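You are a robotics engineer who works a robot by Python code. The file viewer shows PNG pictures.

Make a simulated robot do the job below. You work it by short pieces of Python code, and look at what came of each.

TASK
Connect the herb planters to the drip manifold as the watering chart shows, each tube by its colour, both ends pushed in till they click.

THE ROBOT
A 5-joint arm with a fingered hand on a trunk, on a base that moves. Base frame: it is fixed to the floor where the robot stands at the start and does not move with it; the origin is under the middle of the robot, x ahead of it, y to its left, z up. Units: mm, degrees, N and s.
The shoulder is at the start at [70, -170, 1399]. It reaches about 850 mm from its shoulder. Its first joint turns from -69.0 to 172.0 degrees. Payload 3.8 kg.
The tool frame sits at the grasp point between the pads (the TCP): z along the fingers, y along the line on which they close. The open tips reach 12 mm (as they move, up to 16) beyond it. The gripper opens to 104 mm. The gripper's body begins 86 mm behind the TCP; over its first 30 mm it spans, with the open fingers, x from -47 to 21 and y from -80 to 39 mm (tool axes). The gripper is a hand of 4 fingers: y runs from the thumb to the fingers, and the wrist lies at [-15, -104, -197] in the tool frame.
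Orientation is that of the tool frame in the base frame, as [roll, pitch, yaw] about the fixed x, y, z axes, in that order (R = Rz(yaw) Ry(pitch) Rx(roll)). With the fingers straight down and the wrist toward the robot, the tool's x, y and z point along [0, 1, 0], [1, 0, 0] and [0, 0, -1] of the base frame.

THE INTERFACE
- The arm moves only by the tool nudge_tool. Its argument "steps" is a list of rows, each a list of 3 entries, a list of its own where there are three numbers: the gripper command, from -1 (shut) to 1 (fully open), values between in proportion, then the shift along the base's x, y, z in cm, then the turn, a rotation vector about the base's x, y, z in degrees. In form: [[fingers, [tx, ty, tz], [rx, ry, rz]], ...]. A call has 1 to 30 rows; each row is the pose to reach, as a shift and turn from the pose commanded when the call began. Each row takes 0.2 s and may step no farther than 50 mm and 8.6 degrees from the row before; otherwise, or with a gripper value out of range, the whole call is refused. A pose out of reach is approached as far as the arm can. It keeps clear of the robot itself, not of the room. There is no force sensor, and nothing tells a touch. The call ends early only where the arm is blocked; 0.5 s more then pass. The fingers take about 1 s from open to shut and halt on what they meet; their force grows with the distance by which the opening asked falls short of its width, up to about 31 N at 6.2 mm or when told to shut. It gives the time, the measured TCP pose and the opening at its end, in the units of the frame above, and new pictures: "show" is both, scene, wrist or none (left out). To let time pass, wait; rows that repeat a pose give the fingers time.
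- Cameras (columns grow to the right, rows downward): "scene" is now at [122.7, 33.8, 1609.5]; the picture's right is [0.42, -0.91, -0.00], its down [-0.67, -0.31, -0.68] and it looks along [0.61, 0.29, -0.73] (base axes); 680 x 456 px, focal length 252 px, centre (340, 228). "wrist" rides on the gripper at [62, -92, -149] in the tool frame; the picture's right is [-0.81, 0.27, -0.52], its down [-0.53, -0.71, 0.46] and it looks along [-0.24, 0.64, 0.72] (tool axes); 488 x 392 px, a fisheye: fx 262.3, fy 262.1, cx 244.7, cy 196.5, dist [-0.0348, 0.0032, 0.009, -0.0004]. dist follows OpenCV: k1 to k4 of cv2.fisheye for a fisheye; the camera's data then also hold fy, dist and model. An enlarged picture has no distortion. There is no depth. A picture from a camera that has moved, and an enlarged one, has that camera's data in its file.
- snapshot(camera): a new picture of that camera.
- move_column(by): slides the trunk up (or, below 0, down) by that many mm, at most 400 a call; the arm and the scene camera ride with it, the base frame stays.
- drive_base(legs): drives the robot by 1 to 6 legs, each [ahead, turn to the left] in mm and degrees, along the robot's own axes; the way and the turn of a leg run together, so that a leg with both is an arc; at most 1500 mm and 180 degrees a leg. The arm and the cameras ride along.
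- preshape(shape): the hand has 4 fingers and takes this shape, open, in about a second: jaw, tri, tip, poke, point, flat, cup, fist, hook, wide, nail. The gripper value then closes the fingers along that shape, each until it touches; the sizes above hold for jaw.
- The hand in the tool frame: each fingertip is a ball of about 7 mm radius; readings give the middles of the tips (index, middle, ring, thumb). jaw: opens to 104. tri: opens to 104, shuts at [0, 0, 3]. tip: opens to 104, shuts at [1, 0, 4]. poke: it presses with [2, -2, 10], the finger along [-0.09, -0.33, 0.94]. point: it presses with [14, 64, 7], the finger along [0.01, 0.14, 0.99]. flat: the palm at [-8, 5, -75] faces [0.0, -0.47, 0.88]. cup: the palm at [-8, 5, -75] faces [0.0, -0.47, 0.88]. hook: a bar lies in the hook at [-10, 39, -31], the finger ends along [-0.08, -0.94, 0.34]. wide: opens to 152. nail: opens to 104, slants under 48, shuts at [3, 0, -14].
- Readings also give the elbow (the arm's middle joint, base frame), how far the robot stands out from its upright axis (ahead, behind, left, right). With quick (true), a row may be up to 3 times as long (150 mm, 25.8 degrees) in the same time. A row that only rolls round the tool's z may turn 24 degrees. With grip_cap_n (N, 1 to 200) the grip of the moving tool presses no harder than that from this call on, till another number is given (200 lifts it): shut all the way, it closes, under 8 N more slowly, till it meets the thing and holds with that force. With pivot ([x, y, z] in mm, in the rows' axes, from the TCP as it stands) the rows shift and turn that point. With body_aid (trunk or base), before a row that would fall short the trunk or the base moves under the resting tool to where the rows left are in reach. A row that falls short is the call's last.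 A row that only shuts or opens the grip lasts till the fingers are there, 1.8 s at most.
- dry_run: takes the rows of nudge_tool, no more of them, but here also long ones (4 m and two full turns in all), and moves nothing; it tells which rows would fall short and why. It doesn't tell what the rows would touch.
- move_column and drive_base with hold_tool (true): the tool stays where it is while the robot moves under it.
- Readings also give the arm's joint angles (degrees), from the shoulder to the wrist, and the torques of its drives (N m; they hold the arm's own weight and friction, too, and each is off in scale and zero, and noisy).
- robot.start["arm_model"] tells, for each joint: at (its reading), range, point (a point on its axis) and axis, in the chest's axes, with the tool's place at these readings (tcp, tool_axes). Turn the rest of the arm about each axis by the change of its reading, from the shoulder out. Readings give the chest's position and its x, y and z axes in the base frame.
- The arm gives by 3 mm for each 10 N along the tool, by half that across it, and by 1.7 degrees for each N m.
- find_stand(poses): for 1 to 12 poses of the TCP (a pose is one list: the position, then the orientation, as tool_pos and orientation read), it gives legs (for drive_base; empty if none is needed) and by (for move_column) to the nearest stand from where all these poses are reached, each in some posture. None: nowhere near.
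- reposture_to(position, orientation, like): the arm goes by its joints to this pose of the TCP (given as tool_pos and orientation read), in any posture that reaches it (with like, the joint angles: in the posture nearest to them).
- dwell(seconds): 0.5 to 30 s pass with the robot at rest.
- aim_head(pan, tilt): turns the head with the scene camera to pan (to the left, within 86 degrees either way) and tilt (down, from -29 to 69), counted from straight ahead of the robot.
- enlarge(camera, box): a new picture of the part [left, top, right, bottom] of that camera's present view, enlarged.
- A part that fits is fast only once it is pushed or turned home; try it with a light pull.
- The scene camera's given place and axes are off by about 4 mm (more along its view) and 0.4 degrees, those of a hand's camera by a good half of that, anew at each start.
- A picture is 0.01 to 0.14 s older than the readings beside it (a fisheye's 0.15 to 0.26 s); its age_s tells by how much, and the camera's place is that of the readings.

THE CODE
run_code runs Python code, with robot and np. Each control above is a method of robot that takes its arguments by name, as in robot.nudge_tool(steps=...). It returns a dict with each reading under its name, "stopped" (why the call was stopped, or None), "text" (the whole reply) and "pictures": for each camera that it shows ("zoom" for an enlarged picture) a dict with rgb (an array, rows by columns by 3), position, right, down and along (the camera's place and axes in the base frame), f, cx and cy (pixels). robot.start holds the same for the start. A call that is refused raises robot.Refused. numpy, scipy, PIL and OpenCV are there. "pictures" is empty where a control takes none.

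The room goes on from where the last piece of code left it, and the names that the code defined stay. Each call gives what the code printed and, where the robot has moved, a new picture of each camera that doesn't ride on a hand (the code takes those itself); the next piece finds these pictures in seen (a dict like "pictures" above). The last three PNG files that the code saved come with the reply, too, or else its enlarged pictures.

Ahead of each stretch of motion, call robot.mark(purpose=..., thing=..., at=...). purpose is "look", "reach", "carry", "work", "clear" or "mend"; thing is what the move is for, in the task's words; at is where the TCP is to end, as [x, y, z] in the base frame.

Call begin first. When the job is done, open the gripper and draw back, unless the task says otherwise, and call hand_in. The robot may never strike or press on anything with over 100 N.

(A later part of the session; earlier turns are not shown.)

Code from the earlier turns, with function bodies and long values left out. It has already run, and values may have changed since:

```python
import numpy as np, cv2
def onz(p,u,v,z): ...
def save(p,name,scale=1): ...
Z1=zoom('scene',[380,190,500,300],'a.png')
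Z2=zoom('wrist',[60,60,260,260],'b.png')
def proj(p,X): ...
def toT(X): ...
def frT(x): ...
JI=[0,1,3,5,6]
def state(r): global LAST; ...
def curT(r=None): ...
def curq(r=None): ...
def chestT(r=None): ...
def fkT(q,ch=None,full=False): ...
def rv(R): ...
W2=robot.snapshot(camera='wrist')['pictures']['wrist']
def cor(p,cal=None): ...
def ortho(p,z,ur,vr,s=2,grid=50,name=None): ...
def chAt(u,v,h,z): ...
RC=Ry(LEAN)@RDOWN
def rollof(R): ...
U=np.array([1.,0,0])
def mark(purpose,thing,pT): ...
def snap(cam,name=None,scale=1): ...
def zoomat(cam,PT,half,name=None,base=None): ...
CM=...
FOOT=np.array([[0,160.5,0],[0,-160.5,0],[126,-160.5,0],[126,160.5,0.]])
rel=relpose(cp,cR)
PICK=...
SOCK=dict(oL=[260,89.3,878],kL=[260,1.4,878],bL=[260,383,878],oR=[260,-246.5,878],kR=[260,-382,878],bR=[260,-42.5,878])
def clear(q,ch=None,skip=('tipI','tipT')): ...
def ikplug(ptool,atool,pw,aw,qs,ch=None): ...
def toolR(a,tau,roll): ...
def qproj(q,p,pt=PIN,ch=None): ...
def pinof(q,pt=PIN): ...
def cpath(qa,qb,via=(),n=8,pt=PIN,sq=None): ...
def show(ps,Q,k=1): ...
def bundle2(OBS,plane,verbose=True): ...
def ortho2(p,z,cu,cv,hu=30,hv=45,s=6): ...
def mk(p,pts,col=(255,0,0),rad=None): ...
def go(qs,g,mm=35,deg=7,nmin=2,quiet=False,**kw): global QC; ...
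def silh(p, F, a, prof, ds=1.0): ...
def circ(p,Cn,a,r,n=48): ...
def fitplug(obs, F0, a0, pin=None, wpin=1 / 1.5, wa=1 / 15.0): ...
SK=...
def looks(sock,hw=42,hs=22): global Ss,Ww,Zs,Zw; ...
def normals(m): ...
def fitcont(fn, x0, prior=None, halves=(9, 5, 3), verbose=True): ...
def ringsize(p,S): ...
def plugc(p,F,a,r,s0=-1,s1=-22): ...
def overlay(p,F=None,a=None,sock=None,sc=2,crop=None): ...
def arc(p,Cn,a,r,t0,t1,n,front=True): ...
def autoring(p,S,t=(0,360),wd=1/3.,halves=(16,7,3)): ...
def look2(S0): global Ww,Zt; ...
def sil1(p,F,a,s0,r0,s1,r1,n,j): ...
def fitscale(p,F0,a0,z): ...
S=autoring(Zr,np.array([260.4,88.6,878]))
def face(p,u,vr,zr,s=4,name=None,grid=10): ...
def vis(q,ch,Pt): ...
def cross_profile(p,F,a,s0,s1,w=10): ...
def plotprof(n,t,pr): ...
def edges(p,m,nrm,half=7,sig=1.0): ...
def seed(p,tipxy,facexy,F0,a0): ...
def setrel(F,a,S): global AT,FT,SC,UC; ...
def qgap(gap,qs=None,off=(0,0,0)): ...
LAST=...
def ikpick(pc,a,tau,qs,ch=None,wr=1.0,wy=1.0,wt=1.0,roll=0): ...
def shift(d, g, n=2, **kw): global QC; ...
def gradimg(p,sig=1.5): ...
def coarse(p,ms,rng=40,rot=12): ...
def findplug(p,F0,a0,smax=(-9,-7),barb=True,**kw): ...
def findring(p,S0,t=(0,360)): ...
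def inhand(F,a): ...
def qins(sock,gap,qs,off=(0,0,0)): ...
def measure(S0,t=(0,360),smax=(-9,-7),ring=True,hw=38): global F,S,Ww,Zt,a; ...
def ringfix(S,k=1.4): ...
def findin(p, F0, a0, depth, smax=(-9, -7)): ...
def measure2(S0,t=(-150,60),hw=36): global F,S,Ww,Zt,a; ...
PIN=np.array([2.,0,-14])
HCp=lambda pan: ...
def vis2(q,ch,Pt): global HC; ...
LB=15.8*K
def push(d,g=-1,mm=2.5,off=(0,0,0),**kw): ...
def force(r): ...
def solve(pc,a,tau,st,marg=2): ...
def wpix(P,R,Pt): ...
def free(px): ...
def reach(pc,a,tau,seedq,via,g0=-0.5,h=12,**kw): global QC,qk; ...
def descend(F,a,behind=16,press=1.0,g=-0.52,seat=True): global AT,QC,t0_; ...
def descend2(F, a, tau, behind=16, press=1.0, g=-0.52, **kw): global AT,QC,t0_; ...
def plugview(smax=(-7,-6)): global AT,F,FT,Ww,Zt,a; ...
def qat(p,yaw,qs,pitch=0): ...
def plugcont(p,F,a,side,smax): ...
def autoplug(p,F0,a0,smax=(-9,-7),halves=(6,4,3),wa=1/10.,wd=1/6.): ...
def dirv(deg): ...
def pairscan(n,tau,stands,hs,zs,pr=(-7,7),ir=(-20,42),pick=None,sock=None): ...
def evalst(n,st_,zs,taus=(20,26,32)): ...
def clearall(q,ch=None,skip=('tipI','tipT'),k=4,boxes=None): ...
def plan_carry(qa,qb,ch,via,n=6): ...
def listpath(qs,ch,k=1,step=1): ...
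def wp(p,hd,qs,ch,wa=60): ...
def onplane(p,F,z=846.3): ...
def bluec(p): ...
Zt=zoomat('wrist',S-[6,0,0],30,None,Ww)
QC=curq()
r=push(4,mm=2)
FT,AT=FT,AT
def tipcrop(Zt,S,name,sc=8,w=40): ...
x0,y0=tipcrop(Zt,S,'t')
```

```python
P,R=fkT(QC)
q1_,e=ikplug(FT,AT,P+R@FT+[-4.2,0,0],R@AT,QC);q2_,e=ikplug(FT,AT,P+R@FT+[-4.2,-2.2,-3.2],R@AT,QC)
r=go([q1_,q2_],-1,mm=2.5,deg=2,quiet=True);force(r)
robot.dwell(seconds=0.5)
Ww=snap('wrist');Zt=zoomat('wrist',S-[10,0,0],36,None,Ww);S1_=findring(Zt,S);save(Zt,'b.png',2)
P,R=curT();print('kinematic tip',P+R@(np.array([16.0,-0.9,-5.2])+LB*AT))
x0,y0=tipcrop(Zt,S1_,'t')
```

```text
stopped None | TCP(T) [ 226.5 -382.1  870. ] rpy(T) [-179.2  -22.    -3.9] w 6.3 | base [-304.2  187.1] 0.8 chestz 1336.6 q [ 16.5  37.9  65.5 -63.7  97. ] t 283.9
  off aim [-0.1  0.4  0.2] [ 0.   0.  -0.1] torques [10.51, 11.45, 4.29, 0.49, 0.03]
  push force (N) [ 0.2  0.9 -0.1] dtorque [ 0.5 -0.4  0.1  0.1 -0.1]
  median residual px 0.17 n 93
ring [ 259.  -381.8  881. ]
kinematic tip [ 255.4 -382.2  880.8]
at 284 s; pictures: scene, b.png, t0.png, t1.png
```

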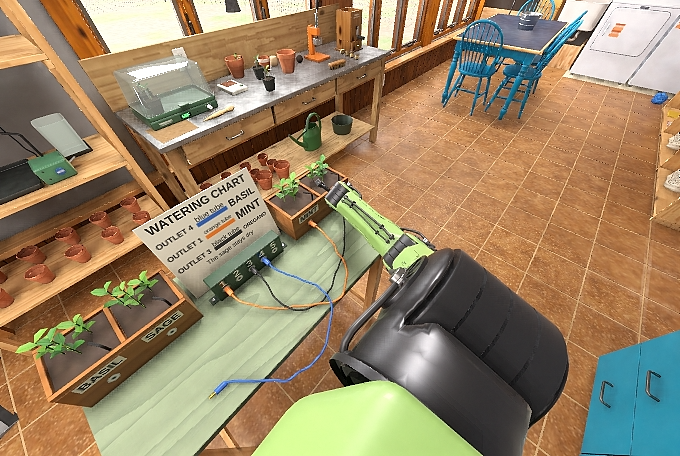

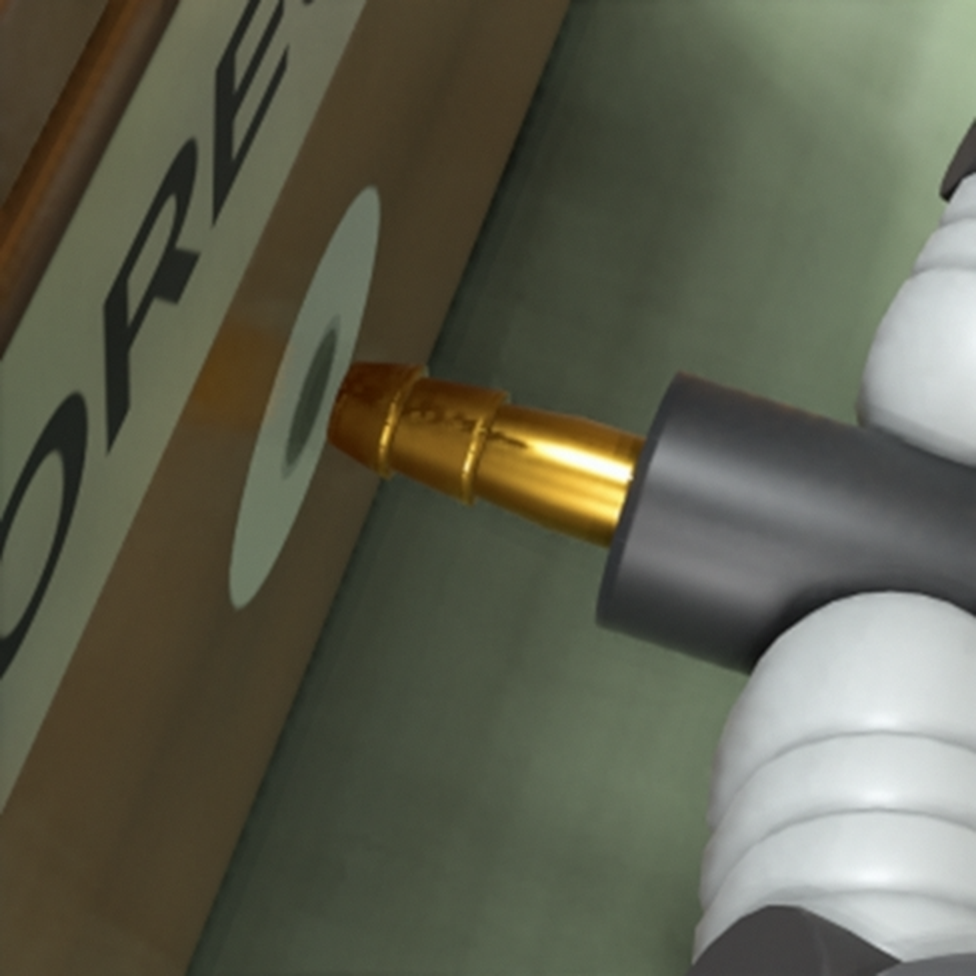

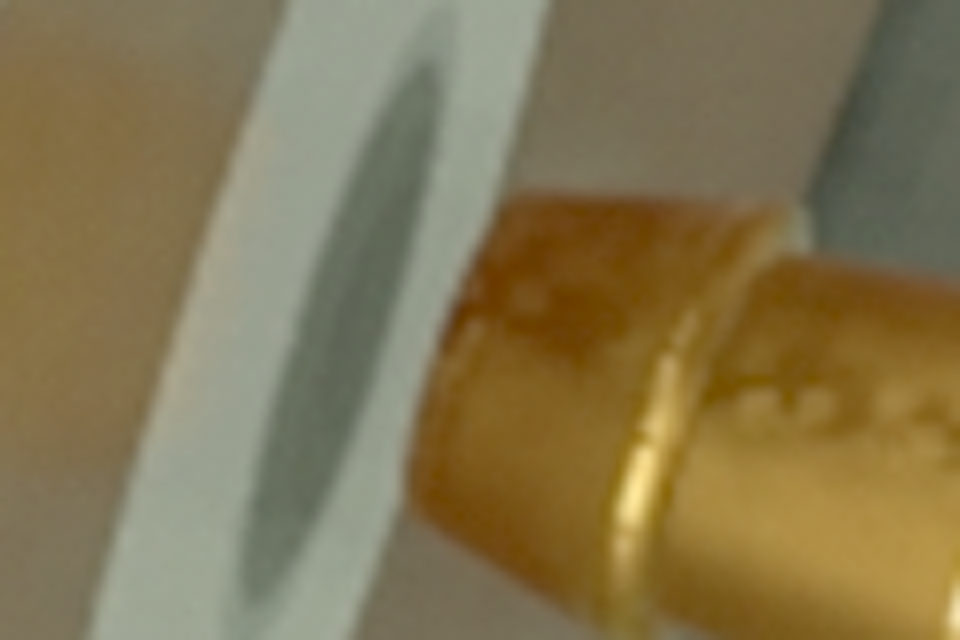

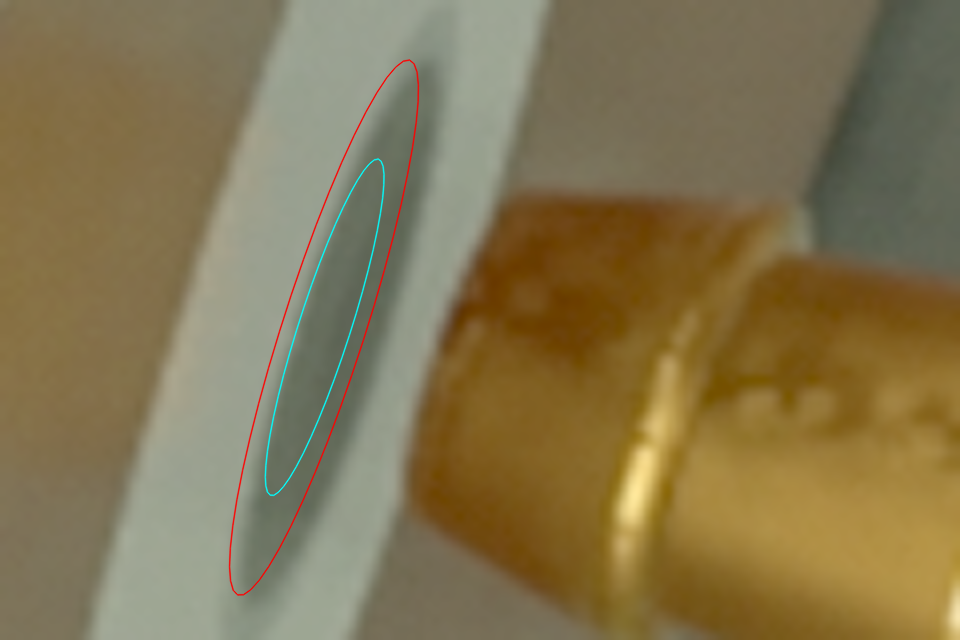

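```python
t0_=np.array(LAST['joint torques'])[JI]
r=push(4.5,mm=2);force(r)
robot.dwell(seconds=0.5)
Ww=snap('wrist');Zt=zoomat('wrist',S-[10,0,0],36,None,Ww);S1_=findring(Zt,S);save(Zt,'b.png',2)
x0,y0=tipcrop(Zt,S1_,'t')
```

```text
stopped None | TCP(T) [ 231.2 -381.   870.3] rpy(T) [-178.8  -22.1   -3.9] w 6.3 | base [-304.2  187.1] 0.8 chestz 1336.6 q [ 17.7  37.5  64.2 -63.4  96.2] t 285.5
  off aim [-0.3  0.4  0. ] [ 0.  -0.1 -0. ] torques [11.25, 11.58, 4.77, 0.64, 0.07]
  push force (N) [0.1 0.4 1.2] dtorque [0.7 0.1 0.5 0.2 0. ]
  median residual px 0.25 n 93
ring [ 257.1 -381.7  878.8]
at 286 s; pictures: scene, b.png, t0.png, t1.png
```

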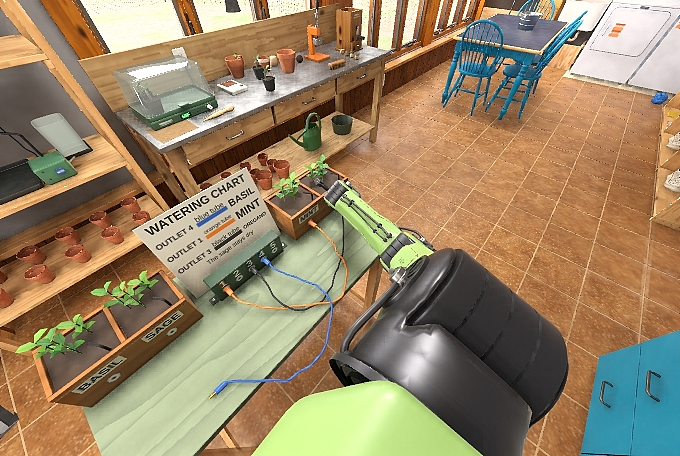

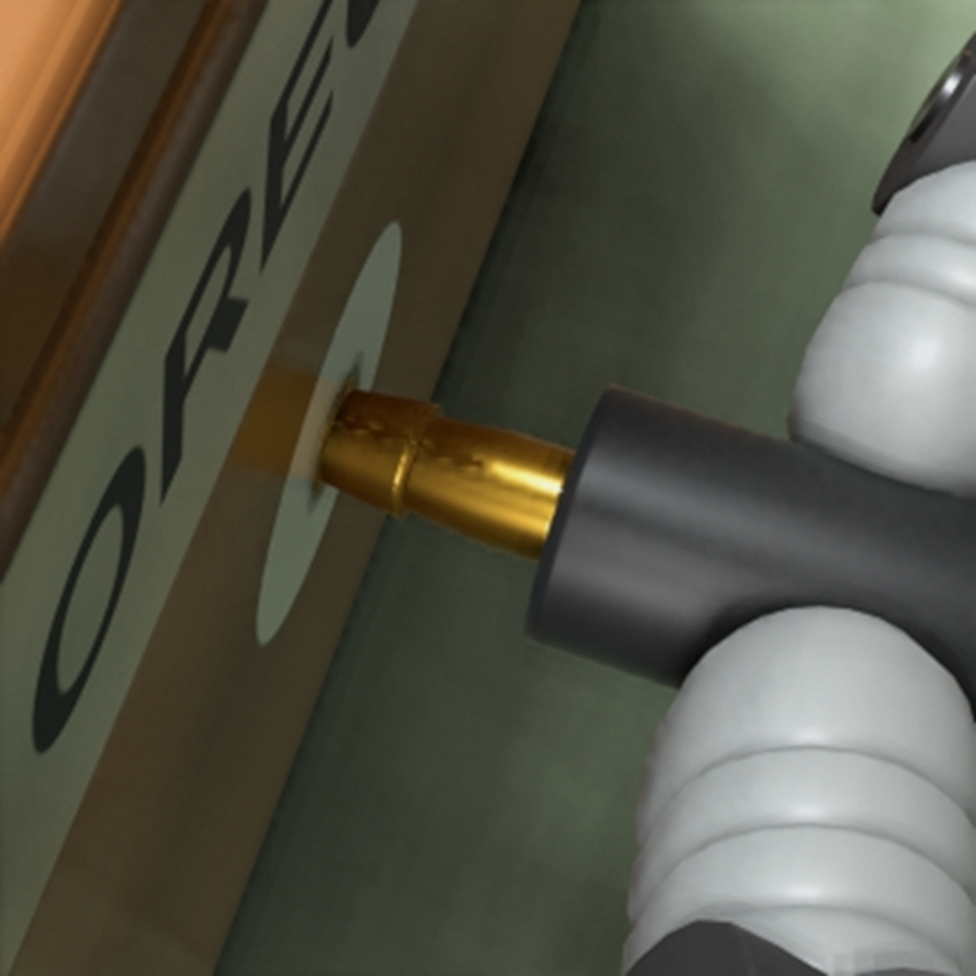

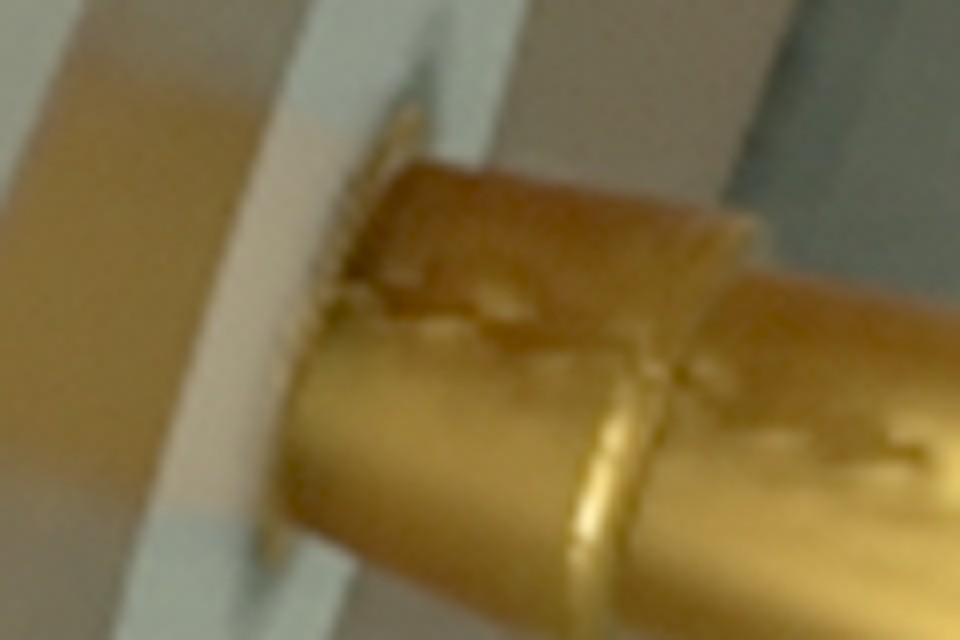

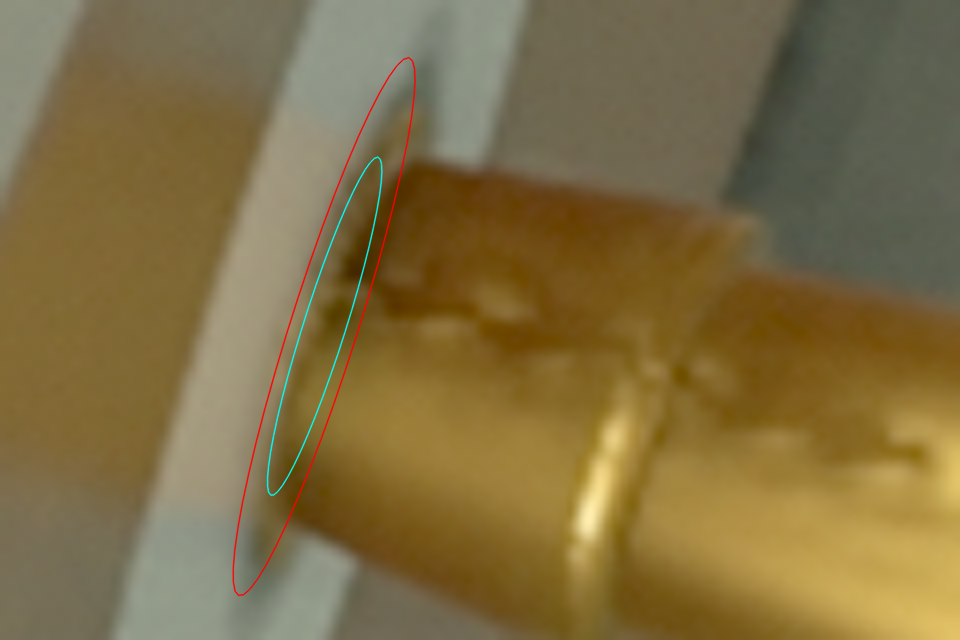

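```python
t0_=np.array(LAST['joint torques'])[JI]
r=push(7,grip_cap_n=17);f_=force(r)
if f_[0]<8 and LAST['width']>3:
    r=push(14.5,grip_cap_n=26);force(r)
robot.dwell(seconds=0.5)
Ww=snap('wrist');Zt=zoomat('wrist',S-[8,0,0],34,None,Ww);save(Zt,'b.png',2)
```

```text
stopped None | TCP(T) [ 238.1 -381.5  869.7] rpy(T) [-178.4  -22.    -3.9] w 5.8 | base [-304.3  187.2] 0.8 chestz 1336.4 q [ 19.3  37.   62.2 -62.8  95.2] t 287.2
  off aim [-0.1 -0.  -0.6] [-0.2 -0.1  0.2] torques [12.77, 11.63, 5.31, 1.07, 0.18]
  push force (N) [ 2.1 -0.8  0.5] dtorque [1.5 0.1 0.5 0.4 0.1]
stopped None | TCP(T) [ 246.1 -380.9  868.3] rpy(T) [-176.9  -21.9   -5.1] w 5.5 | base [-304.2  187.1] 0.8 chestz 1336.9 q [ 22.9  36.   57.4 -61.5  93.8] t 289.0
  off aim [-7.3  1.9 -2.1] [-0.  -0.  -0.5] torques [17.64, 9.77, 8.19, 3.08, 0.47]
  push force (N) [12.4 -1.2  0.4] dtorque [ 6.4 -1.8  3.4  2.4  0.4]
at 289 s; pictures: scene, b.png
```

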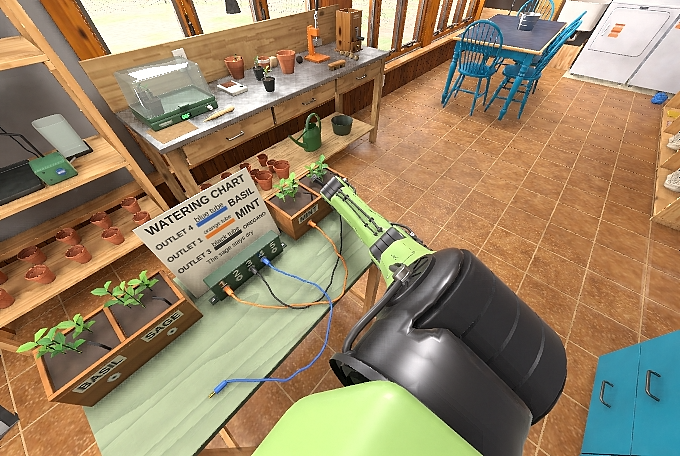

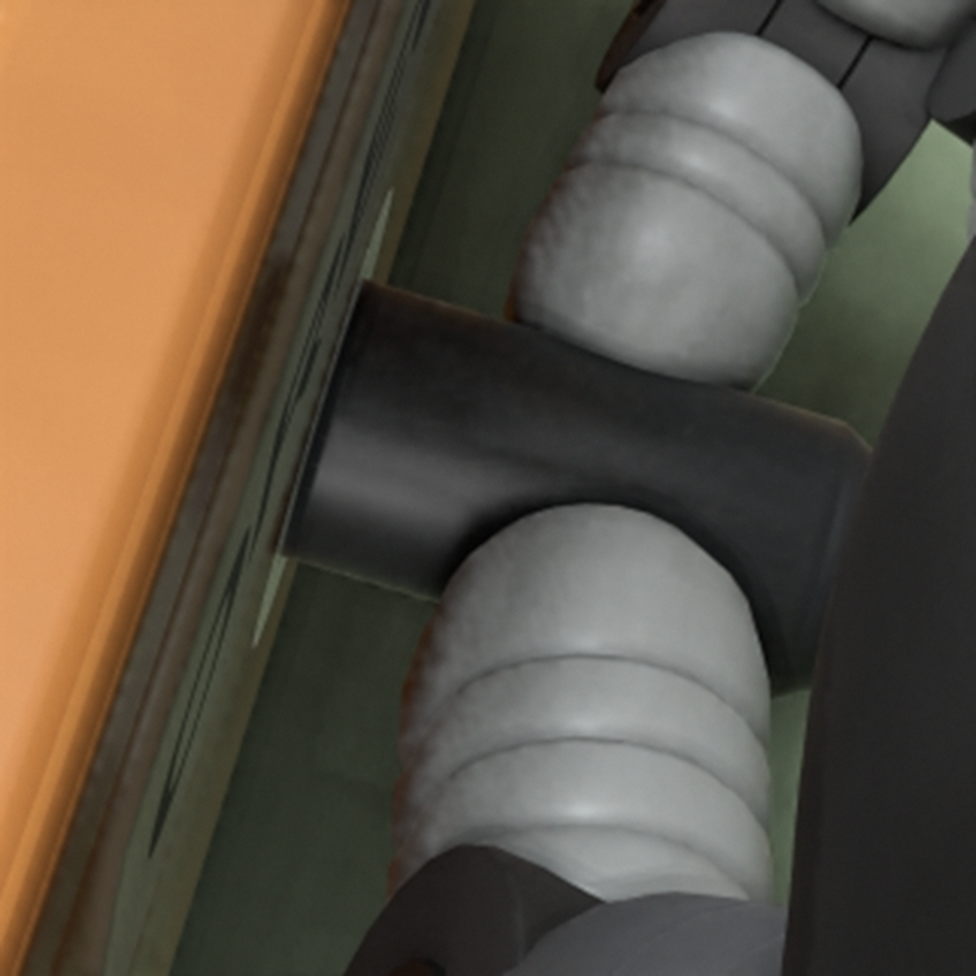

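```python
r=push(-12,mm=4);force(r)
robot.dwell(seconds=0.5)
Ww=snap('wrist');Zt=zoomat('wrist',S-[8,0,0],34,None,Ww);save(Zt,'b.png',2)
Ss=snap('scene');Zs1=zoomat('scene',np.array([60,258,846]),18,None,Ss)
im=ortho(Zs1,846.3,(10,110),(200,310),s=6,grid=25,name='o.png')
Zs2=zoomat('scene',np.array([90,0,846]),95,'s2.png',Ss)
```

```text
stopped None | TCP(T) [ 243.9 -381.1  869.8] rpy(T) [-177.9  -21.9   -4. ] w 4.7 | base [-303.9  187.1] 0.9 chestz 1337.2 q [ 20.7  36.7  60.6 -62.3  94.6] t 290.6
  off aim [ 5.3  0.3 -2.3] [0.1 0.1 0.3] torques [8.69, 13.9, 3.59, -0.4, 0.11]
  push force (N) [-6.  -1.7  1.7] dtorque [-2.6  2.3 -1.2 -1.   0. ]
at 291 s; pictures: scene, b.png, o.png, s2.png
```

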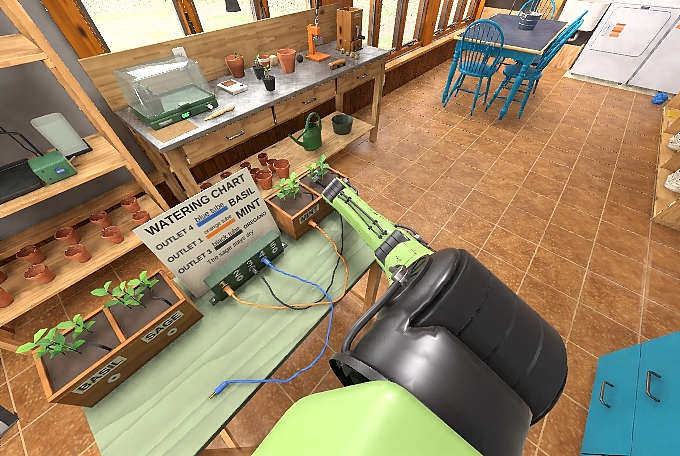

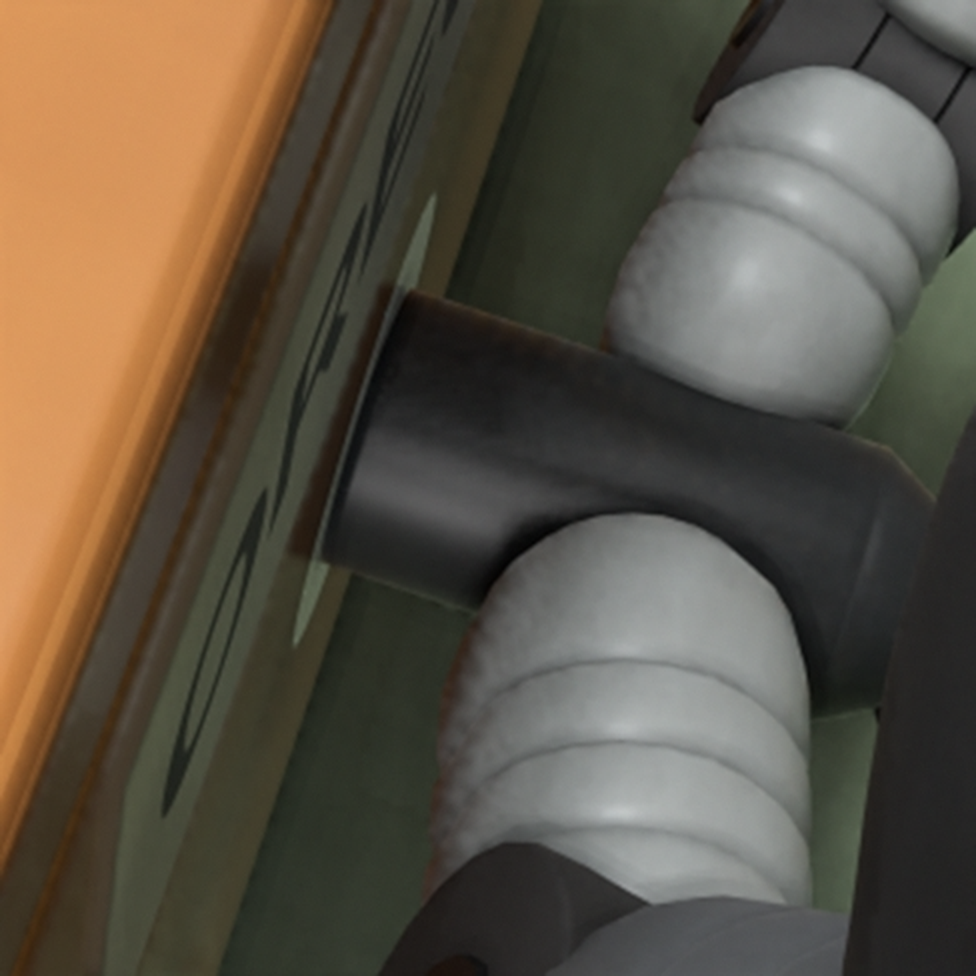

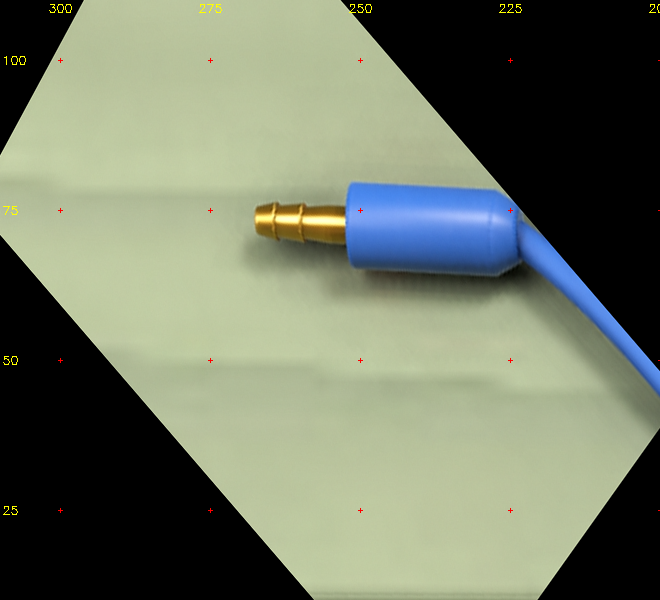

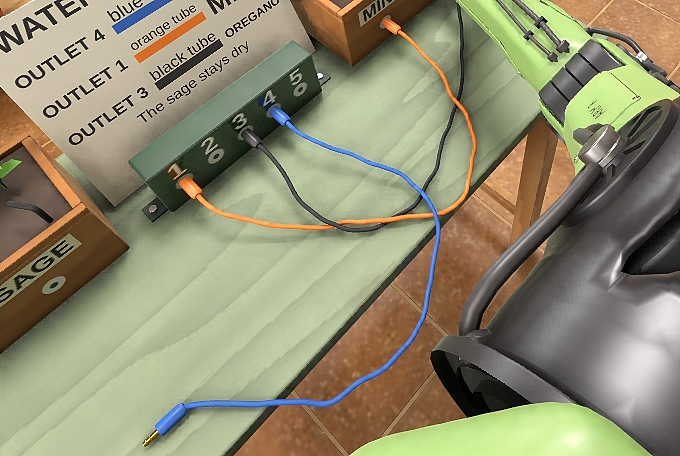

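```python
mark('clear','black tube at the oregano planter',curT()[0]+[-90,60,110])
r=push(4,g=-0.52,mm=4)
QC=curq();p0=pinof(QC)
qu1=qproj(QC,p0+[-9,1,24]);qu2=wp(p0+[-110,50,110],10,qu1,chestT());listpath([QC,qu1,qu2],chestT(),k=2)
PICK['bL']=(np.array([71.7,236,846.3]),dirv(87));SOCK['bL']=[260,383,879.5]
stands=[(u_,v_) for u_ in (-370,-305) for v_ in range(180,560,50)]
RS=pairscan('bL',26,stands,range(0,100,4),range(1250,1481,40),pr=(-5,5),ir=(-15,36))
G=[x for x in RS if x[3] and x[1]>8]
for st_ in stands:
    L_=[x for x in G if x[0][:2]==st_]
    if L_:
        x=max(L_,key=lambda t:t[1]);print(st_,'h',min(y[0][2] for y in L_),max(y[0][2] for y in L_),x[0],round(x[1],1),x[2][0],round(x[2][1],1),x[2][2],x[3][0],round(x[3][1],1),x[3][2])
print(FOOT,CM,RC,rel)
save(Z1,'z1.png');save(Z2,'z2.png');save(W2,'w2.png',2)
```

```text
stopped None | TCP(T) [ 245.2 -382.7  870.4] rpy(T) [-177.5  -22.1   -4.5] w 20.5 | base [-304.3  187.1] 0.8 chestz 1336.0 q [ 21.5  36.4  59.6 -62.   94.4] t 292.0
  off aim [-3.3 -1.8  0.2] [ 0.1 -0.3 -0.2] torques [10.81, 11.42, 4.99, 0.47, 0.1]
[ 241.9 -381.5  882.6] hd -0 pitch -0 roll 2 [ 21.5  36.4  59.6 -62.   94.4] [(5.4, 'th', 'plR'), (9.3, 'idx', 'plR')]
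[ 232.9 -380.5  906.5] hd -0 pitch -2 roll 0 [ 19.5  38.1  66.6 -68.7  93.5] [(14.3, 'th', 'plR'), (17.2, 'cam', 'plantsR')]
[ 131.9 -331.5  992.6] hd 10 pitch -0 roll -14 [-15.1  58.4 111.8 -80.3 114.6] [(124.7, 'idx', 'plR'), (126.1, 'th', 'plR')]
(-370, 280) h 44 44 (-370, 280, 44) 23.8 1450 4.9 [-33.6  27.9  92.  -21.4  80.2] 1370 34.7 [  9.6  17.8  88.4 -86.5 148.2]
(-370, 330) h 36 40 (-370, 330, 40) 27.7 1450 2.3 [-35.1  30.6  89.3 -14.6  79. ] 1370 32.6 [  8.   18.5  90.3 -86.8 144.3]
(-370, 380) h 28 40 (-370, 380, 36) 30.4 1450 -0.7 [-35.6  33.   85.2  -7.1  77.5] 1410 32.0 [  6.5  18.2  83.8 -78.1 140.8]
(-370, 430) h 24 40 (-370, 430, 32) 31.0 1450 -4.4 [-35.   35.1  79.7   1.4  75.4] 1410 29.7 [  6.1  19.2  83.9 -77.6 136.6]
(-370, 480) h 24 36 (-370, 480, 32) 29.3 1450 -3.8 [-36.7  39.2  73.4   8.9  79.9] 1410 24.4 [  3.3  23.7  84.6 -78.2 136.2]
(-370, 530) h 16 36 (-370, 530, 32) 29.1 1450 -4.1 [-36.9  41.9  64.5  18.   82.5] 1410 19.2 [  0.5  28.1  84.3 -77.8 136.1]
(-305, 380) h 32 36 (-305, 380, 36) 22.8 1450 4.5 [-43.2  31.1  92.1  -9.9  78.1] 1370 33.4 [ -3.4  17.7 104.4 -88.4 144.2]
(-305, 430) h 24 32 (-305, 430, 28) 26.0 1450 -3.4 [-40.   31.4  86.2   0.3  69.7] 1370 33.5 [ -1.8  15.6 103.2 -86.5 135.7]
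(-305, 480) h 16 32 (-305, 480, 28) 24.0 1450 -2.3 [-42.   36.7  80.7   7.   75.4] 1370 27.3 [ -4.4  21.1 104.  -87.5 136. ]
(-305, 530) h 16 32 (-305, 530, 28) 23.2 1450 -1.9 [-42.8  40.5  73.   15.1  79.4] 1370 21.2 [ -7.3  26.6 103.8 -87.6 136.5]
[[   0.   160.5    0. ]
 [   0.  -160.5    0. ]
 [ 126.  -160.5    0. ]
 [ 126.   160.5    0. ]] {'TL': array([ 88.5, 159.8, 247.5]), 'TR': array([  87.9, -159.3,  245.9]), 'BL': array([  0.6, 160.1,   1.8]), 'BR': array([   0.3, -159.9,    0.8]), 'bTL': array([ 66.1,  42. , 184.8]), 'bTR': array([ 66. , -50.9, 184.5]), 'bBL': array([ 62. ,  41.6, 173.4]), 'bBR': array([ 61.9, -51.1, 173.1]), 'kBL': array([32. , 41.6, 89.4]), 'kBR': array([ 31.9, -51.4,  89.1])} [[ 0.   0.9 -0.3]
 [ 1.   0.   0. ]
 [ 0.  -0.3 -0.9]] (array([  4.9,  17.2, 231.4]), array([[ 0. ,  1. , -0. ],
       [ 0.9, -0. , -0.4],
       [-0.4, -0. , -0.9]]))
at 292 s; pictures: scene, z1.png, z2.png, w2.png
```

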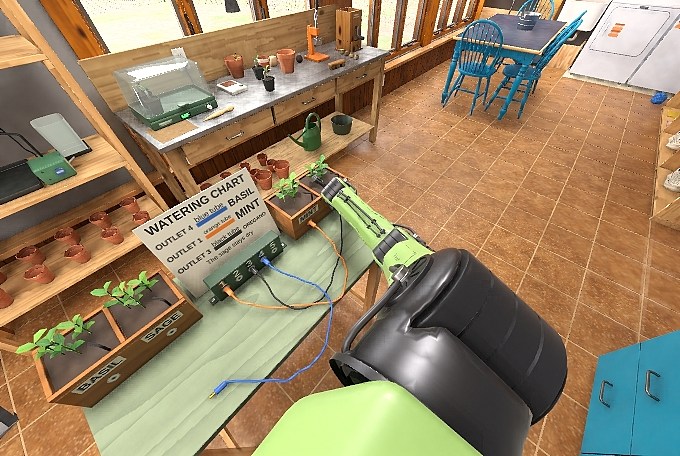

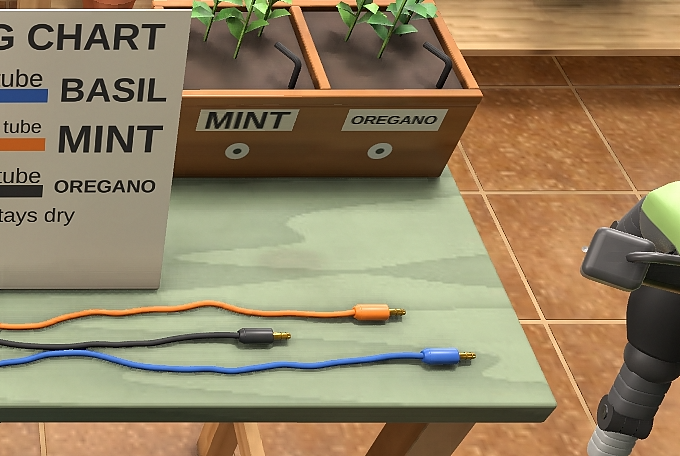

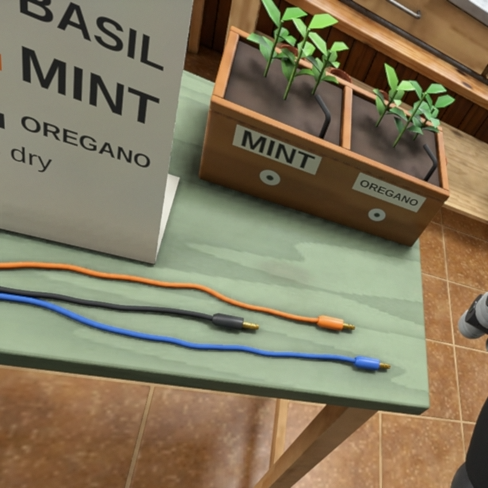

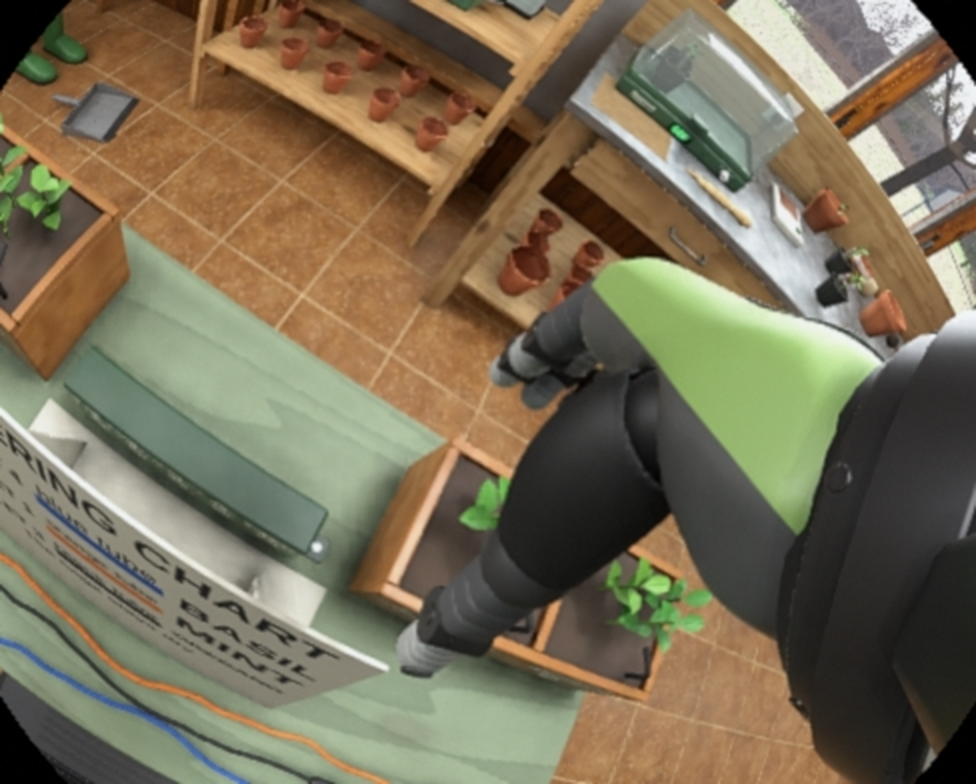

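```python
chL=chAt(-370,400,36,1440)
SEEDL=np.array([-35,33,85,-7,77.])
for z_ in (1420,1440,1460):
  for tau_ in (26,):
    ch_=chAt(-370,400,36,z_);q_,e1,e2=ikpick(PICK['bL'][0],PICK['bL'][1],tau_,SEEDL,ch=ch_,wr=2);at_=fkT(q_,ch_)[1].T@PICK['bL'][1]
    qi_,e=ikplug(PIN+31*at_,at_,SK['basil']+[16,0,0],U,np.array([6,18,84,-78,140.]),ch=ch_);print(z_,q_,e2,'| ins',qi_,e,'roll %.0f'%rollof(fkT(qi_,ch_)[1]),clearall(qi_,ch_,k=3))
qu2=wp([150,-350,950],8,qu1,chestT());qu3=wp([40,-280,975],35,qu2,chestT());listpath([QC,qu1,qu2,qu3],chestT(),k=1);listpath([qu3],chL)
```

```text
1420 [-41.4  40.6  90.7  -7.5  84.9] [0.8 1.8 0.3] | ins [  5.7  20.   81.4 -74.4 139.5] 0.0 roll 30 [(3.8, 'idx', 'plL'), (5.6, 'th', 'plL'), (9.5, 'idx2', 'plL')]
1440 [-38.4  36.8  86.1  -5.9  81.7] [0.1 0.3 0.1] | ins [  6.8  19.1  76.4 -71.2 140.2] 0.0 roll 31 [(4.6, 'idx', 'plL'), (4.8, 'th', 'plL'), (10.4, 'idx2', 'plL')]
1460 [-35.5  33.6  81.2  -4.   78.7] [-0.3 -0.9 -0.3] | ins [  8.1  18.3  71.  -67.9 140.5] 0.0 roll 31 [(4.1, 'th', 'plL'), (5.2, 'idx', 'plL'), (10.9, 'idx2', 'plL')]
[ 241.9 -381.5  882.6] hd -0 pitch -0 roll 2 [ 21.5  36.4  59.6 -62.   94.4] [(5.4, 'th', 'plR')]
[ 232.9 -380.5  906.5] hd -0 pitch -2 roll 0 [ 19.5  38.1  66.6 -68.7  93.5] [(14.3, 'th', 'plR')]
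[ 150. -350.  950.] hd 8 pitch -0 roll -10 [ -8.4  51.1 100.1 -73.7 108.6] [(97.3, 'idx', 'plR')]
[  42.5 -278.1  973.3] hd 24 pitch -9 roll -14 [-56.   93.6 127.8 -78.2 152.1] [(120.4, 'th', 'table')]
[ 180.8  220.7 1077.6] hd 59 pitch -9 roll -14 [-56.   93.6 127.8 -78.2 152.1] [(79.5, 'idx', 'plantsL')]
at 292 s; pictures: none, as the robot has not moved
```

```python
for q_ in ([-30,52,118,-55,100],[-35,55,120,-45,95],[-30,50,122,-40,90],[-25,50,118,-50,95],[-38,58,118,-40,92]):
    q_=np.array(q_,float);listpath([q_],chestT());listpath([q_],chL);print()
```

```text
[  91.2 -206.6  910.4] hd 41 pitch -1 roll -5 [-30.  52. 118. -55. 100.] [(62.1, 'th', 'table')]
[ 179.6  307.2 1014.6] hd 76 pitch -1 roll -5 [-30.  52. 118. -55. 100.] [(63.1, 'idx2', 'plantsL')]

[  80.7 -175.8  912.2] hd 54 pitch -1 roll -6 [-35.  55. 120. -45.  95.] [(63.4, 'th', 'table')]
[ 153.2  326.4 1016.4] hd 89 pitch -1 roll -6 [-35.  55. 120. -45.  95.] [(87.2, 'idx2', 'plantsL')]

[ 115.8 -134.   944.3] hd 59 pitch 6 roll -11 [-30.  50. 122. -40.  90.] [(92.5, 'th', 'table')]
[ 157.9  380.7 1048.5] hd 95 pitch 6 roll -11 [-30.  50. 122. -40.  90.] [(89.8, 'idx', 'plantsL')]

[ 131.7 -185.6  938.4] hd 47 pitch 4 roll -9 [-25.  50. 118. -50.  95.] [(87.6, 'th', 'table')]
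[ 200.6  347.6 1042.6] hd 82 pitch 4 roll -9 [-25.  50. 118. -50.  95.] [(47.7, 'idx', 'plantsL')]

[  68.4 -183.7  901.2] hd 60 pitch -5 roll -6 [-38.  58. 118. -40.  92.] [(52.4, 'th', 'table')]
[ 147.7  312.9 1005.4] hd 95 pitch -5 roll -6 [-38.  58. 118. -40.  92.] [(91.5, 'idx', 'plL')]
at 292 s; pictures: none, as the robot has not moved
```

```python
qu3=np.array([-36,55,120,-45,93.]);qu2=wp([160,-335,945],10,qu2,chestT())
r=go([qu1,qu2,qu3],-0.52)
mark('reach','blue tube, free end',[72,240,835])
r=robot.move_column(by=round(1440-LAST['chest position'][2],1));state(r)
c_,C_=chestT();h0=np.degrees(np.arctan2(C_[1,0],C_[0,0]))
p1=np.array([-370,400])-235*dirv(36)[:2];d_=c_[:2]-p1;a_=np.degrees(np.arctan2(d_[1],d_[0]))
legs=[[0,round(float(a_-h0),1)],[-round(float(np.linalg.norm(d_)),1),0],[0,round(float(36-a_),1)],[235,0]];print(legs)
r=robot.drive_base(legs=legs);state(r)
robot.dwell(seconds=0.5)
Ww=snap('wrist','w.png',2)
```

```text
15 rows; least clearance (10.9, 'th', 'plR') at row 0 [ 239.1 -380.9  881.1]
stopped None | TCP(T) [  74.  -175.6  891.9] rpy(T) [173.8 -19.3  54.7] w 25.2 | base [-304.2  187.1] 0.8 chestz 1336.0 q [-36.3  55.3 119.9 -44.7  93.3] t 296.1
  off aim [-1.2 -0.7 -0.5] [0.  0.  0.2] torques [1.88, 9.85, 3.24, 0.48, 0.15]
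stopped None | TCP(T) [  75.7 -176.4  995.2] rpy(T) [173.8 -19.3  54.6] w 25.2 | base [-304.2  187.1] 0.8 chestz 1441.4 q [-36.1  55.1 119.8 -44.7  93.1] t 297.9
[[0, -17.7], [-267.4, 0], [0, 52.8], [235, 0]]
stopped None | TCP(T) [144.5 323.9 997.8] rpy(T) [173.8 -19.1  89.7] w 25.2 | base [-371.2  398.5] 35.9 chestz 1441.0 q [-36.2  55.3 119.9 -44.9  93.3] t 304.6
at 305 s; pictures: scene, w.png
```

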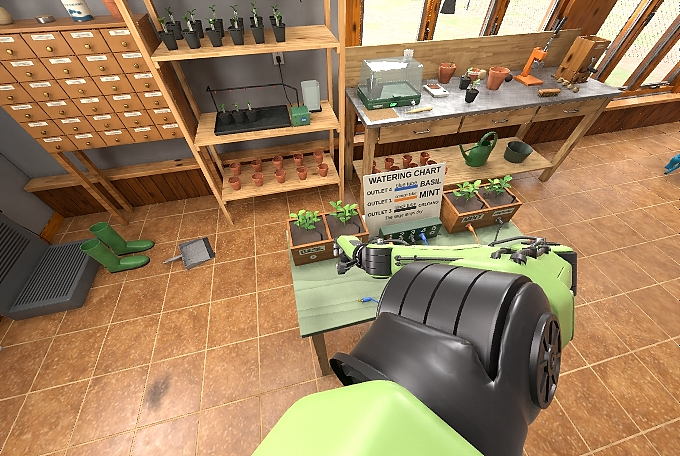

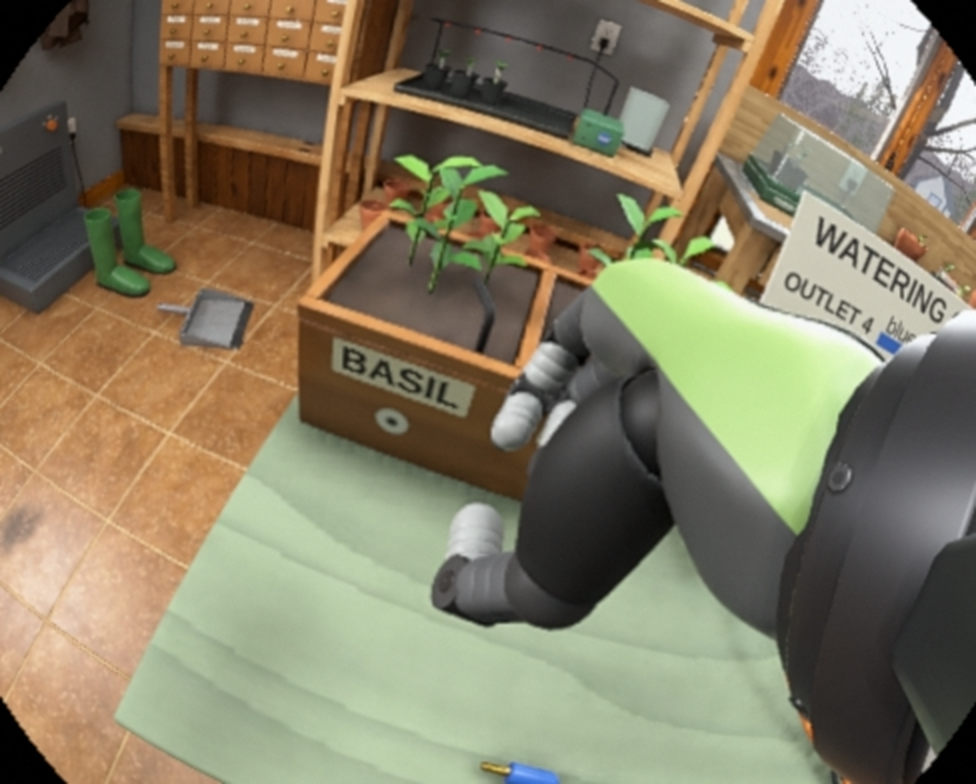

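```python
Zw=zoomat('wrist',SK['basil'],30,None,Ww);Sb=findring(Zw,SK['basil'])
o_=toT(cor(Zw)['position']);Sb=o_+(Sb-o_)*(259.5-o_[0])/(Sb[0]-o_[0]);print('basil',Sb)
tp=toT(onz(cor(Ww),241,383,846.3));fc=toT(onz(cor(Ww),255,386,846.3));print(tp,fc)
F=np.array([72.5,252,846.3]);a=dirv(87);TAU=26;pc=F-16.5*a
qp,e1,e2=ikpick(pc+[0,0,16],a,TAU,SEEDL,wr=2);qa,_,_=ikpick(pc+[8,10,52],a,TAU,qp,wr=2);print(e2)
QC=curq();AT=toolR(U,26,0).T@U
listpath([QC,qa,qp],chestT())
r=go([qa,qp],-0.52)
robot.dwell(seconds=0.5)
plugview()
```

```text
median residual px 0.07 n 93
ring [258.3 383.8 882.5]
basil [259.5 384.1 881. ]
[ 72.9 269.1 846.3] [ 72.9 252.9 846.3]
[0.5 1.2 0.2]
[ 143.8  319.8 1011.5] hd 87 pitch -7 roll -6 [-36.2  55.3 119.9 -44.9  93.3] [(96.1, 'idx2', 'plantsL')]
[ 79.6 245.5 898.3] hd 90 pitch -0 roll 1 [-43.9  46.2  97.8 -13.1  90. ] [(53.4, 'idx', 'table')]
[ 71.6 235.5 862.3] hd 88 pitch 0 roll 0 [-40.3  39.6  89.4  -7.4  84.2] [(17.0, 'th', 'table')]
7 rows; least clearance (17.0, 'th', 'table') at row 6 [ 71.7 239.9 848.9]
stopped None | TCP(T) [ 73.5 241.4 847.5] rpy(T) [-179.4  -26.1   87.7] w 25.2 | base [-371.2  398.4] 35.9 chestz 1440.6 q [-40.2  39.4  89.2  -7.4  84.1] t 307.6
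  off aim [ 1.9  1.5 -1.4] [-0.1  0.1 -0.2] torques [-0.85, 8.07, 2.75, 0.55, 0.01]
  hypotheses [(0.284, 1.6), (0.284, 1.5), (0.284, 1.5), (0.284, 1.5), (0.231, -3.8)]
plug face [ 73.1 253.5 847.2] axis [0.066, 0.998, -0.025]
in tool [10.7 -0.8  5.6] [0.887, 0.031, 0.462] axis off pinch [-6.7 -1.1 13. ] pinch behind face 15.9
at 308 s; pictures: scene, a.png
```

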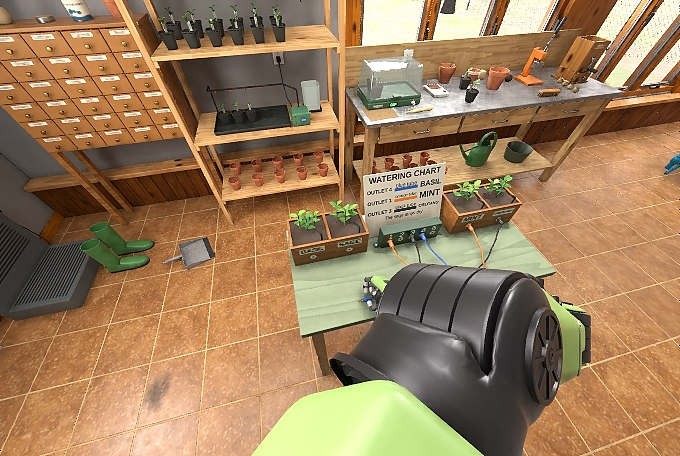

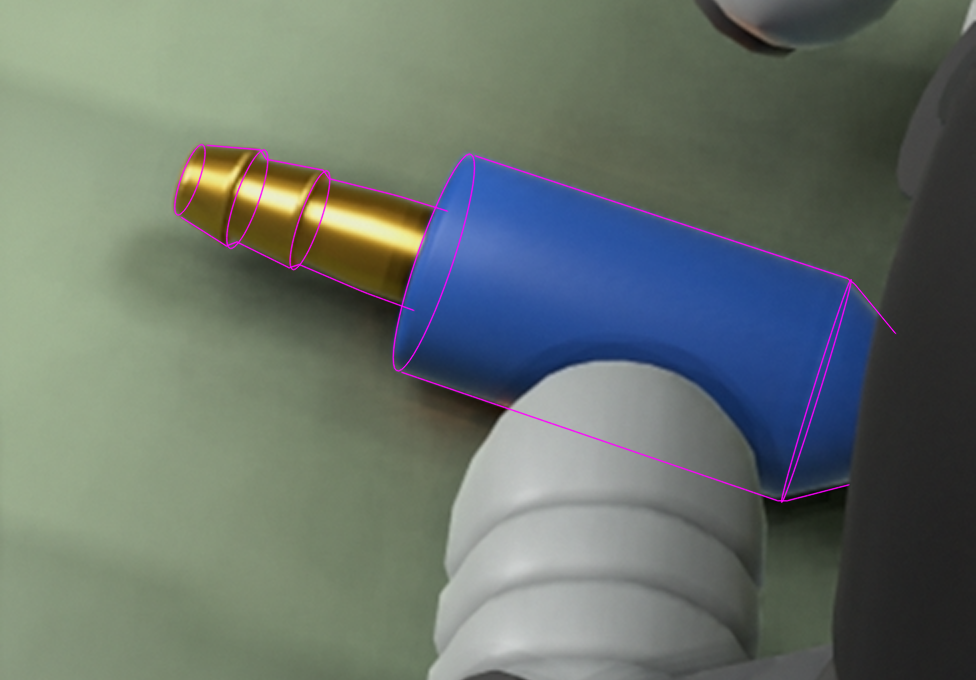

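```python
F=onplane(Zt,F)
r=descend2(F,a,TAU,behind=17,wr=2);force(r)
r=robot.nudge_tool(steps=[[-1,[0,0,0],[0,0,0]]],grip_cap_n=5);state(r)
robot.dwell(seconds=0.5)
plugview()
SK['basil']=np.array([259.8,384,880.])
QC=curq();p0=pinof(QC);qd=qproj(QC,p0+[0,0,-2.5]);ql=qproj(QC,p0+[1,3,20])
qs_=[ql]
for p_,hd in (([88,285,886],70),([125,342,890],42),([170,374,887],16)): qs_.append(wp(p_,hd,qs_[-1],chestT()))
qi=qins(SK['basil'],14,qs_[-1]);qs_.append(qi);listpath(qs_,chestT(),k=2)
```

```text
move [ -1.   -0.5 -13.6]
residual [0.3 0.7 0.2] roll 0.29626737638332673
stopped None | TCP(T) [ 71.9 241.7 835.6] rpy(T) [-179.6  -26.2   86.7] w 25.2 | base [-371.2  398.4] 35.9 chestz 1440.6 q [-38.4  37.   86.4  -6.4  82.3] t 309.4
  off aim [-1.1  1.1  2.2] [ 0.   0.1 -0.1] torques [-0.74, 8.25, 3.26, 0.55, 0.03]
  push force (N) [0.3 0.1 0.1] dtorque [0.1 0.2 0.5 0.  0. ]
stopped None | TCP(T) [ 71.9 241.4 835.7] rpy(T) [-179.6  -26.2   86.7] w 7.8 | base [-371.2  398.4] 35.9 chestz 1440.6 q [-38.4  37.   86.4  -6.4  82.4] t 310.9
  hypotheses [(0.293, -1.2), (0.293, -1.3), (0.293, -1.3), (0.246, -5.9), (0.243, 6.3)]
plug face [ 71.7 253.6 846.9] axis [0.03, 0.999, -0.023]
in tool [15.9 -0.9 -4.7] [0.887, -0.024, 0.462] axis off pinch [-0.9  1.4  1.8] pinch behind face 14.9
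[ 73.7 240.4 868. ] hd 93 pitch -1 roll -1 [-40.9  40.4  89.6  -4.7  82.7] [(21.8, 'th', 'table'), (24.3, 'idx', 'table')]
[ 88. 285. 886.] hd 70 pitch 0 roll 8 [-36.   35.7 102.4 -34.3  98.2] [(37.3, 'idx', 'table'), (44.8, 'midk', 'table')]
[125. 342. 890.] hd 42 pitch -0 roll 19 [-20.7  24.9 102.8 -60.7 111.9] [(35.9, 'idx', 'table'), (43.8, 'midk', 'table')]
[170. 374. 887.] hd 16 pitch 0 roll 28 [ -7.7  19.8  94.2 -71.7 131.6] [(27.9, 'idx', 'table'), (36.1, 'midk', 'table')]
[213.3 382.6 881.3] hd -0 pitch 0 roll 33 [  1.3  18.6  83.9 -72.9 144.8] [(19.9, 'idx', 'table'), (28.1, 'midk', 'table')]
at 311 s; pictures: scene, a.png
```

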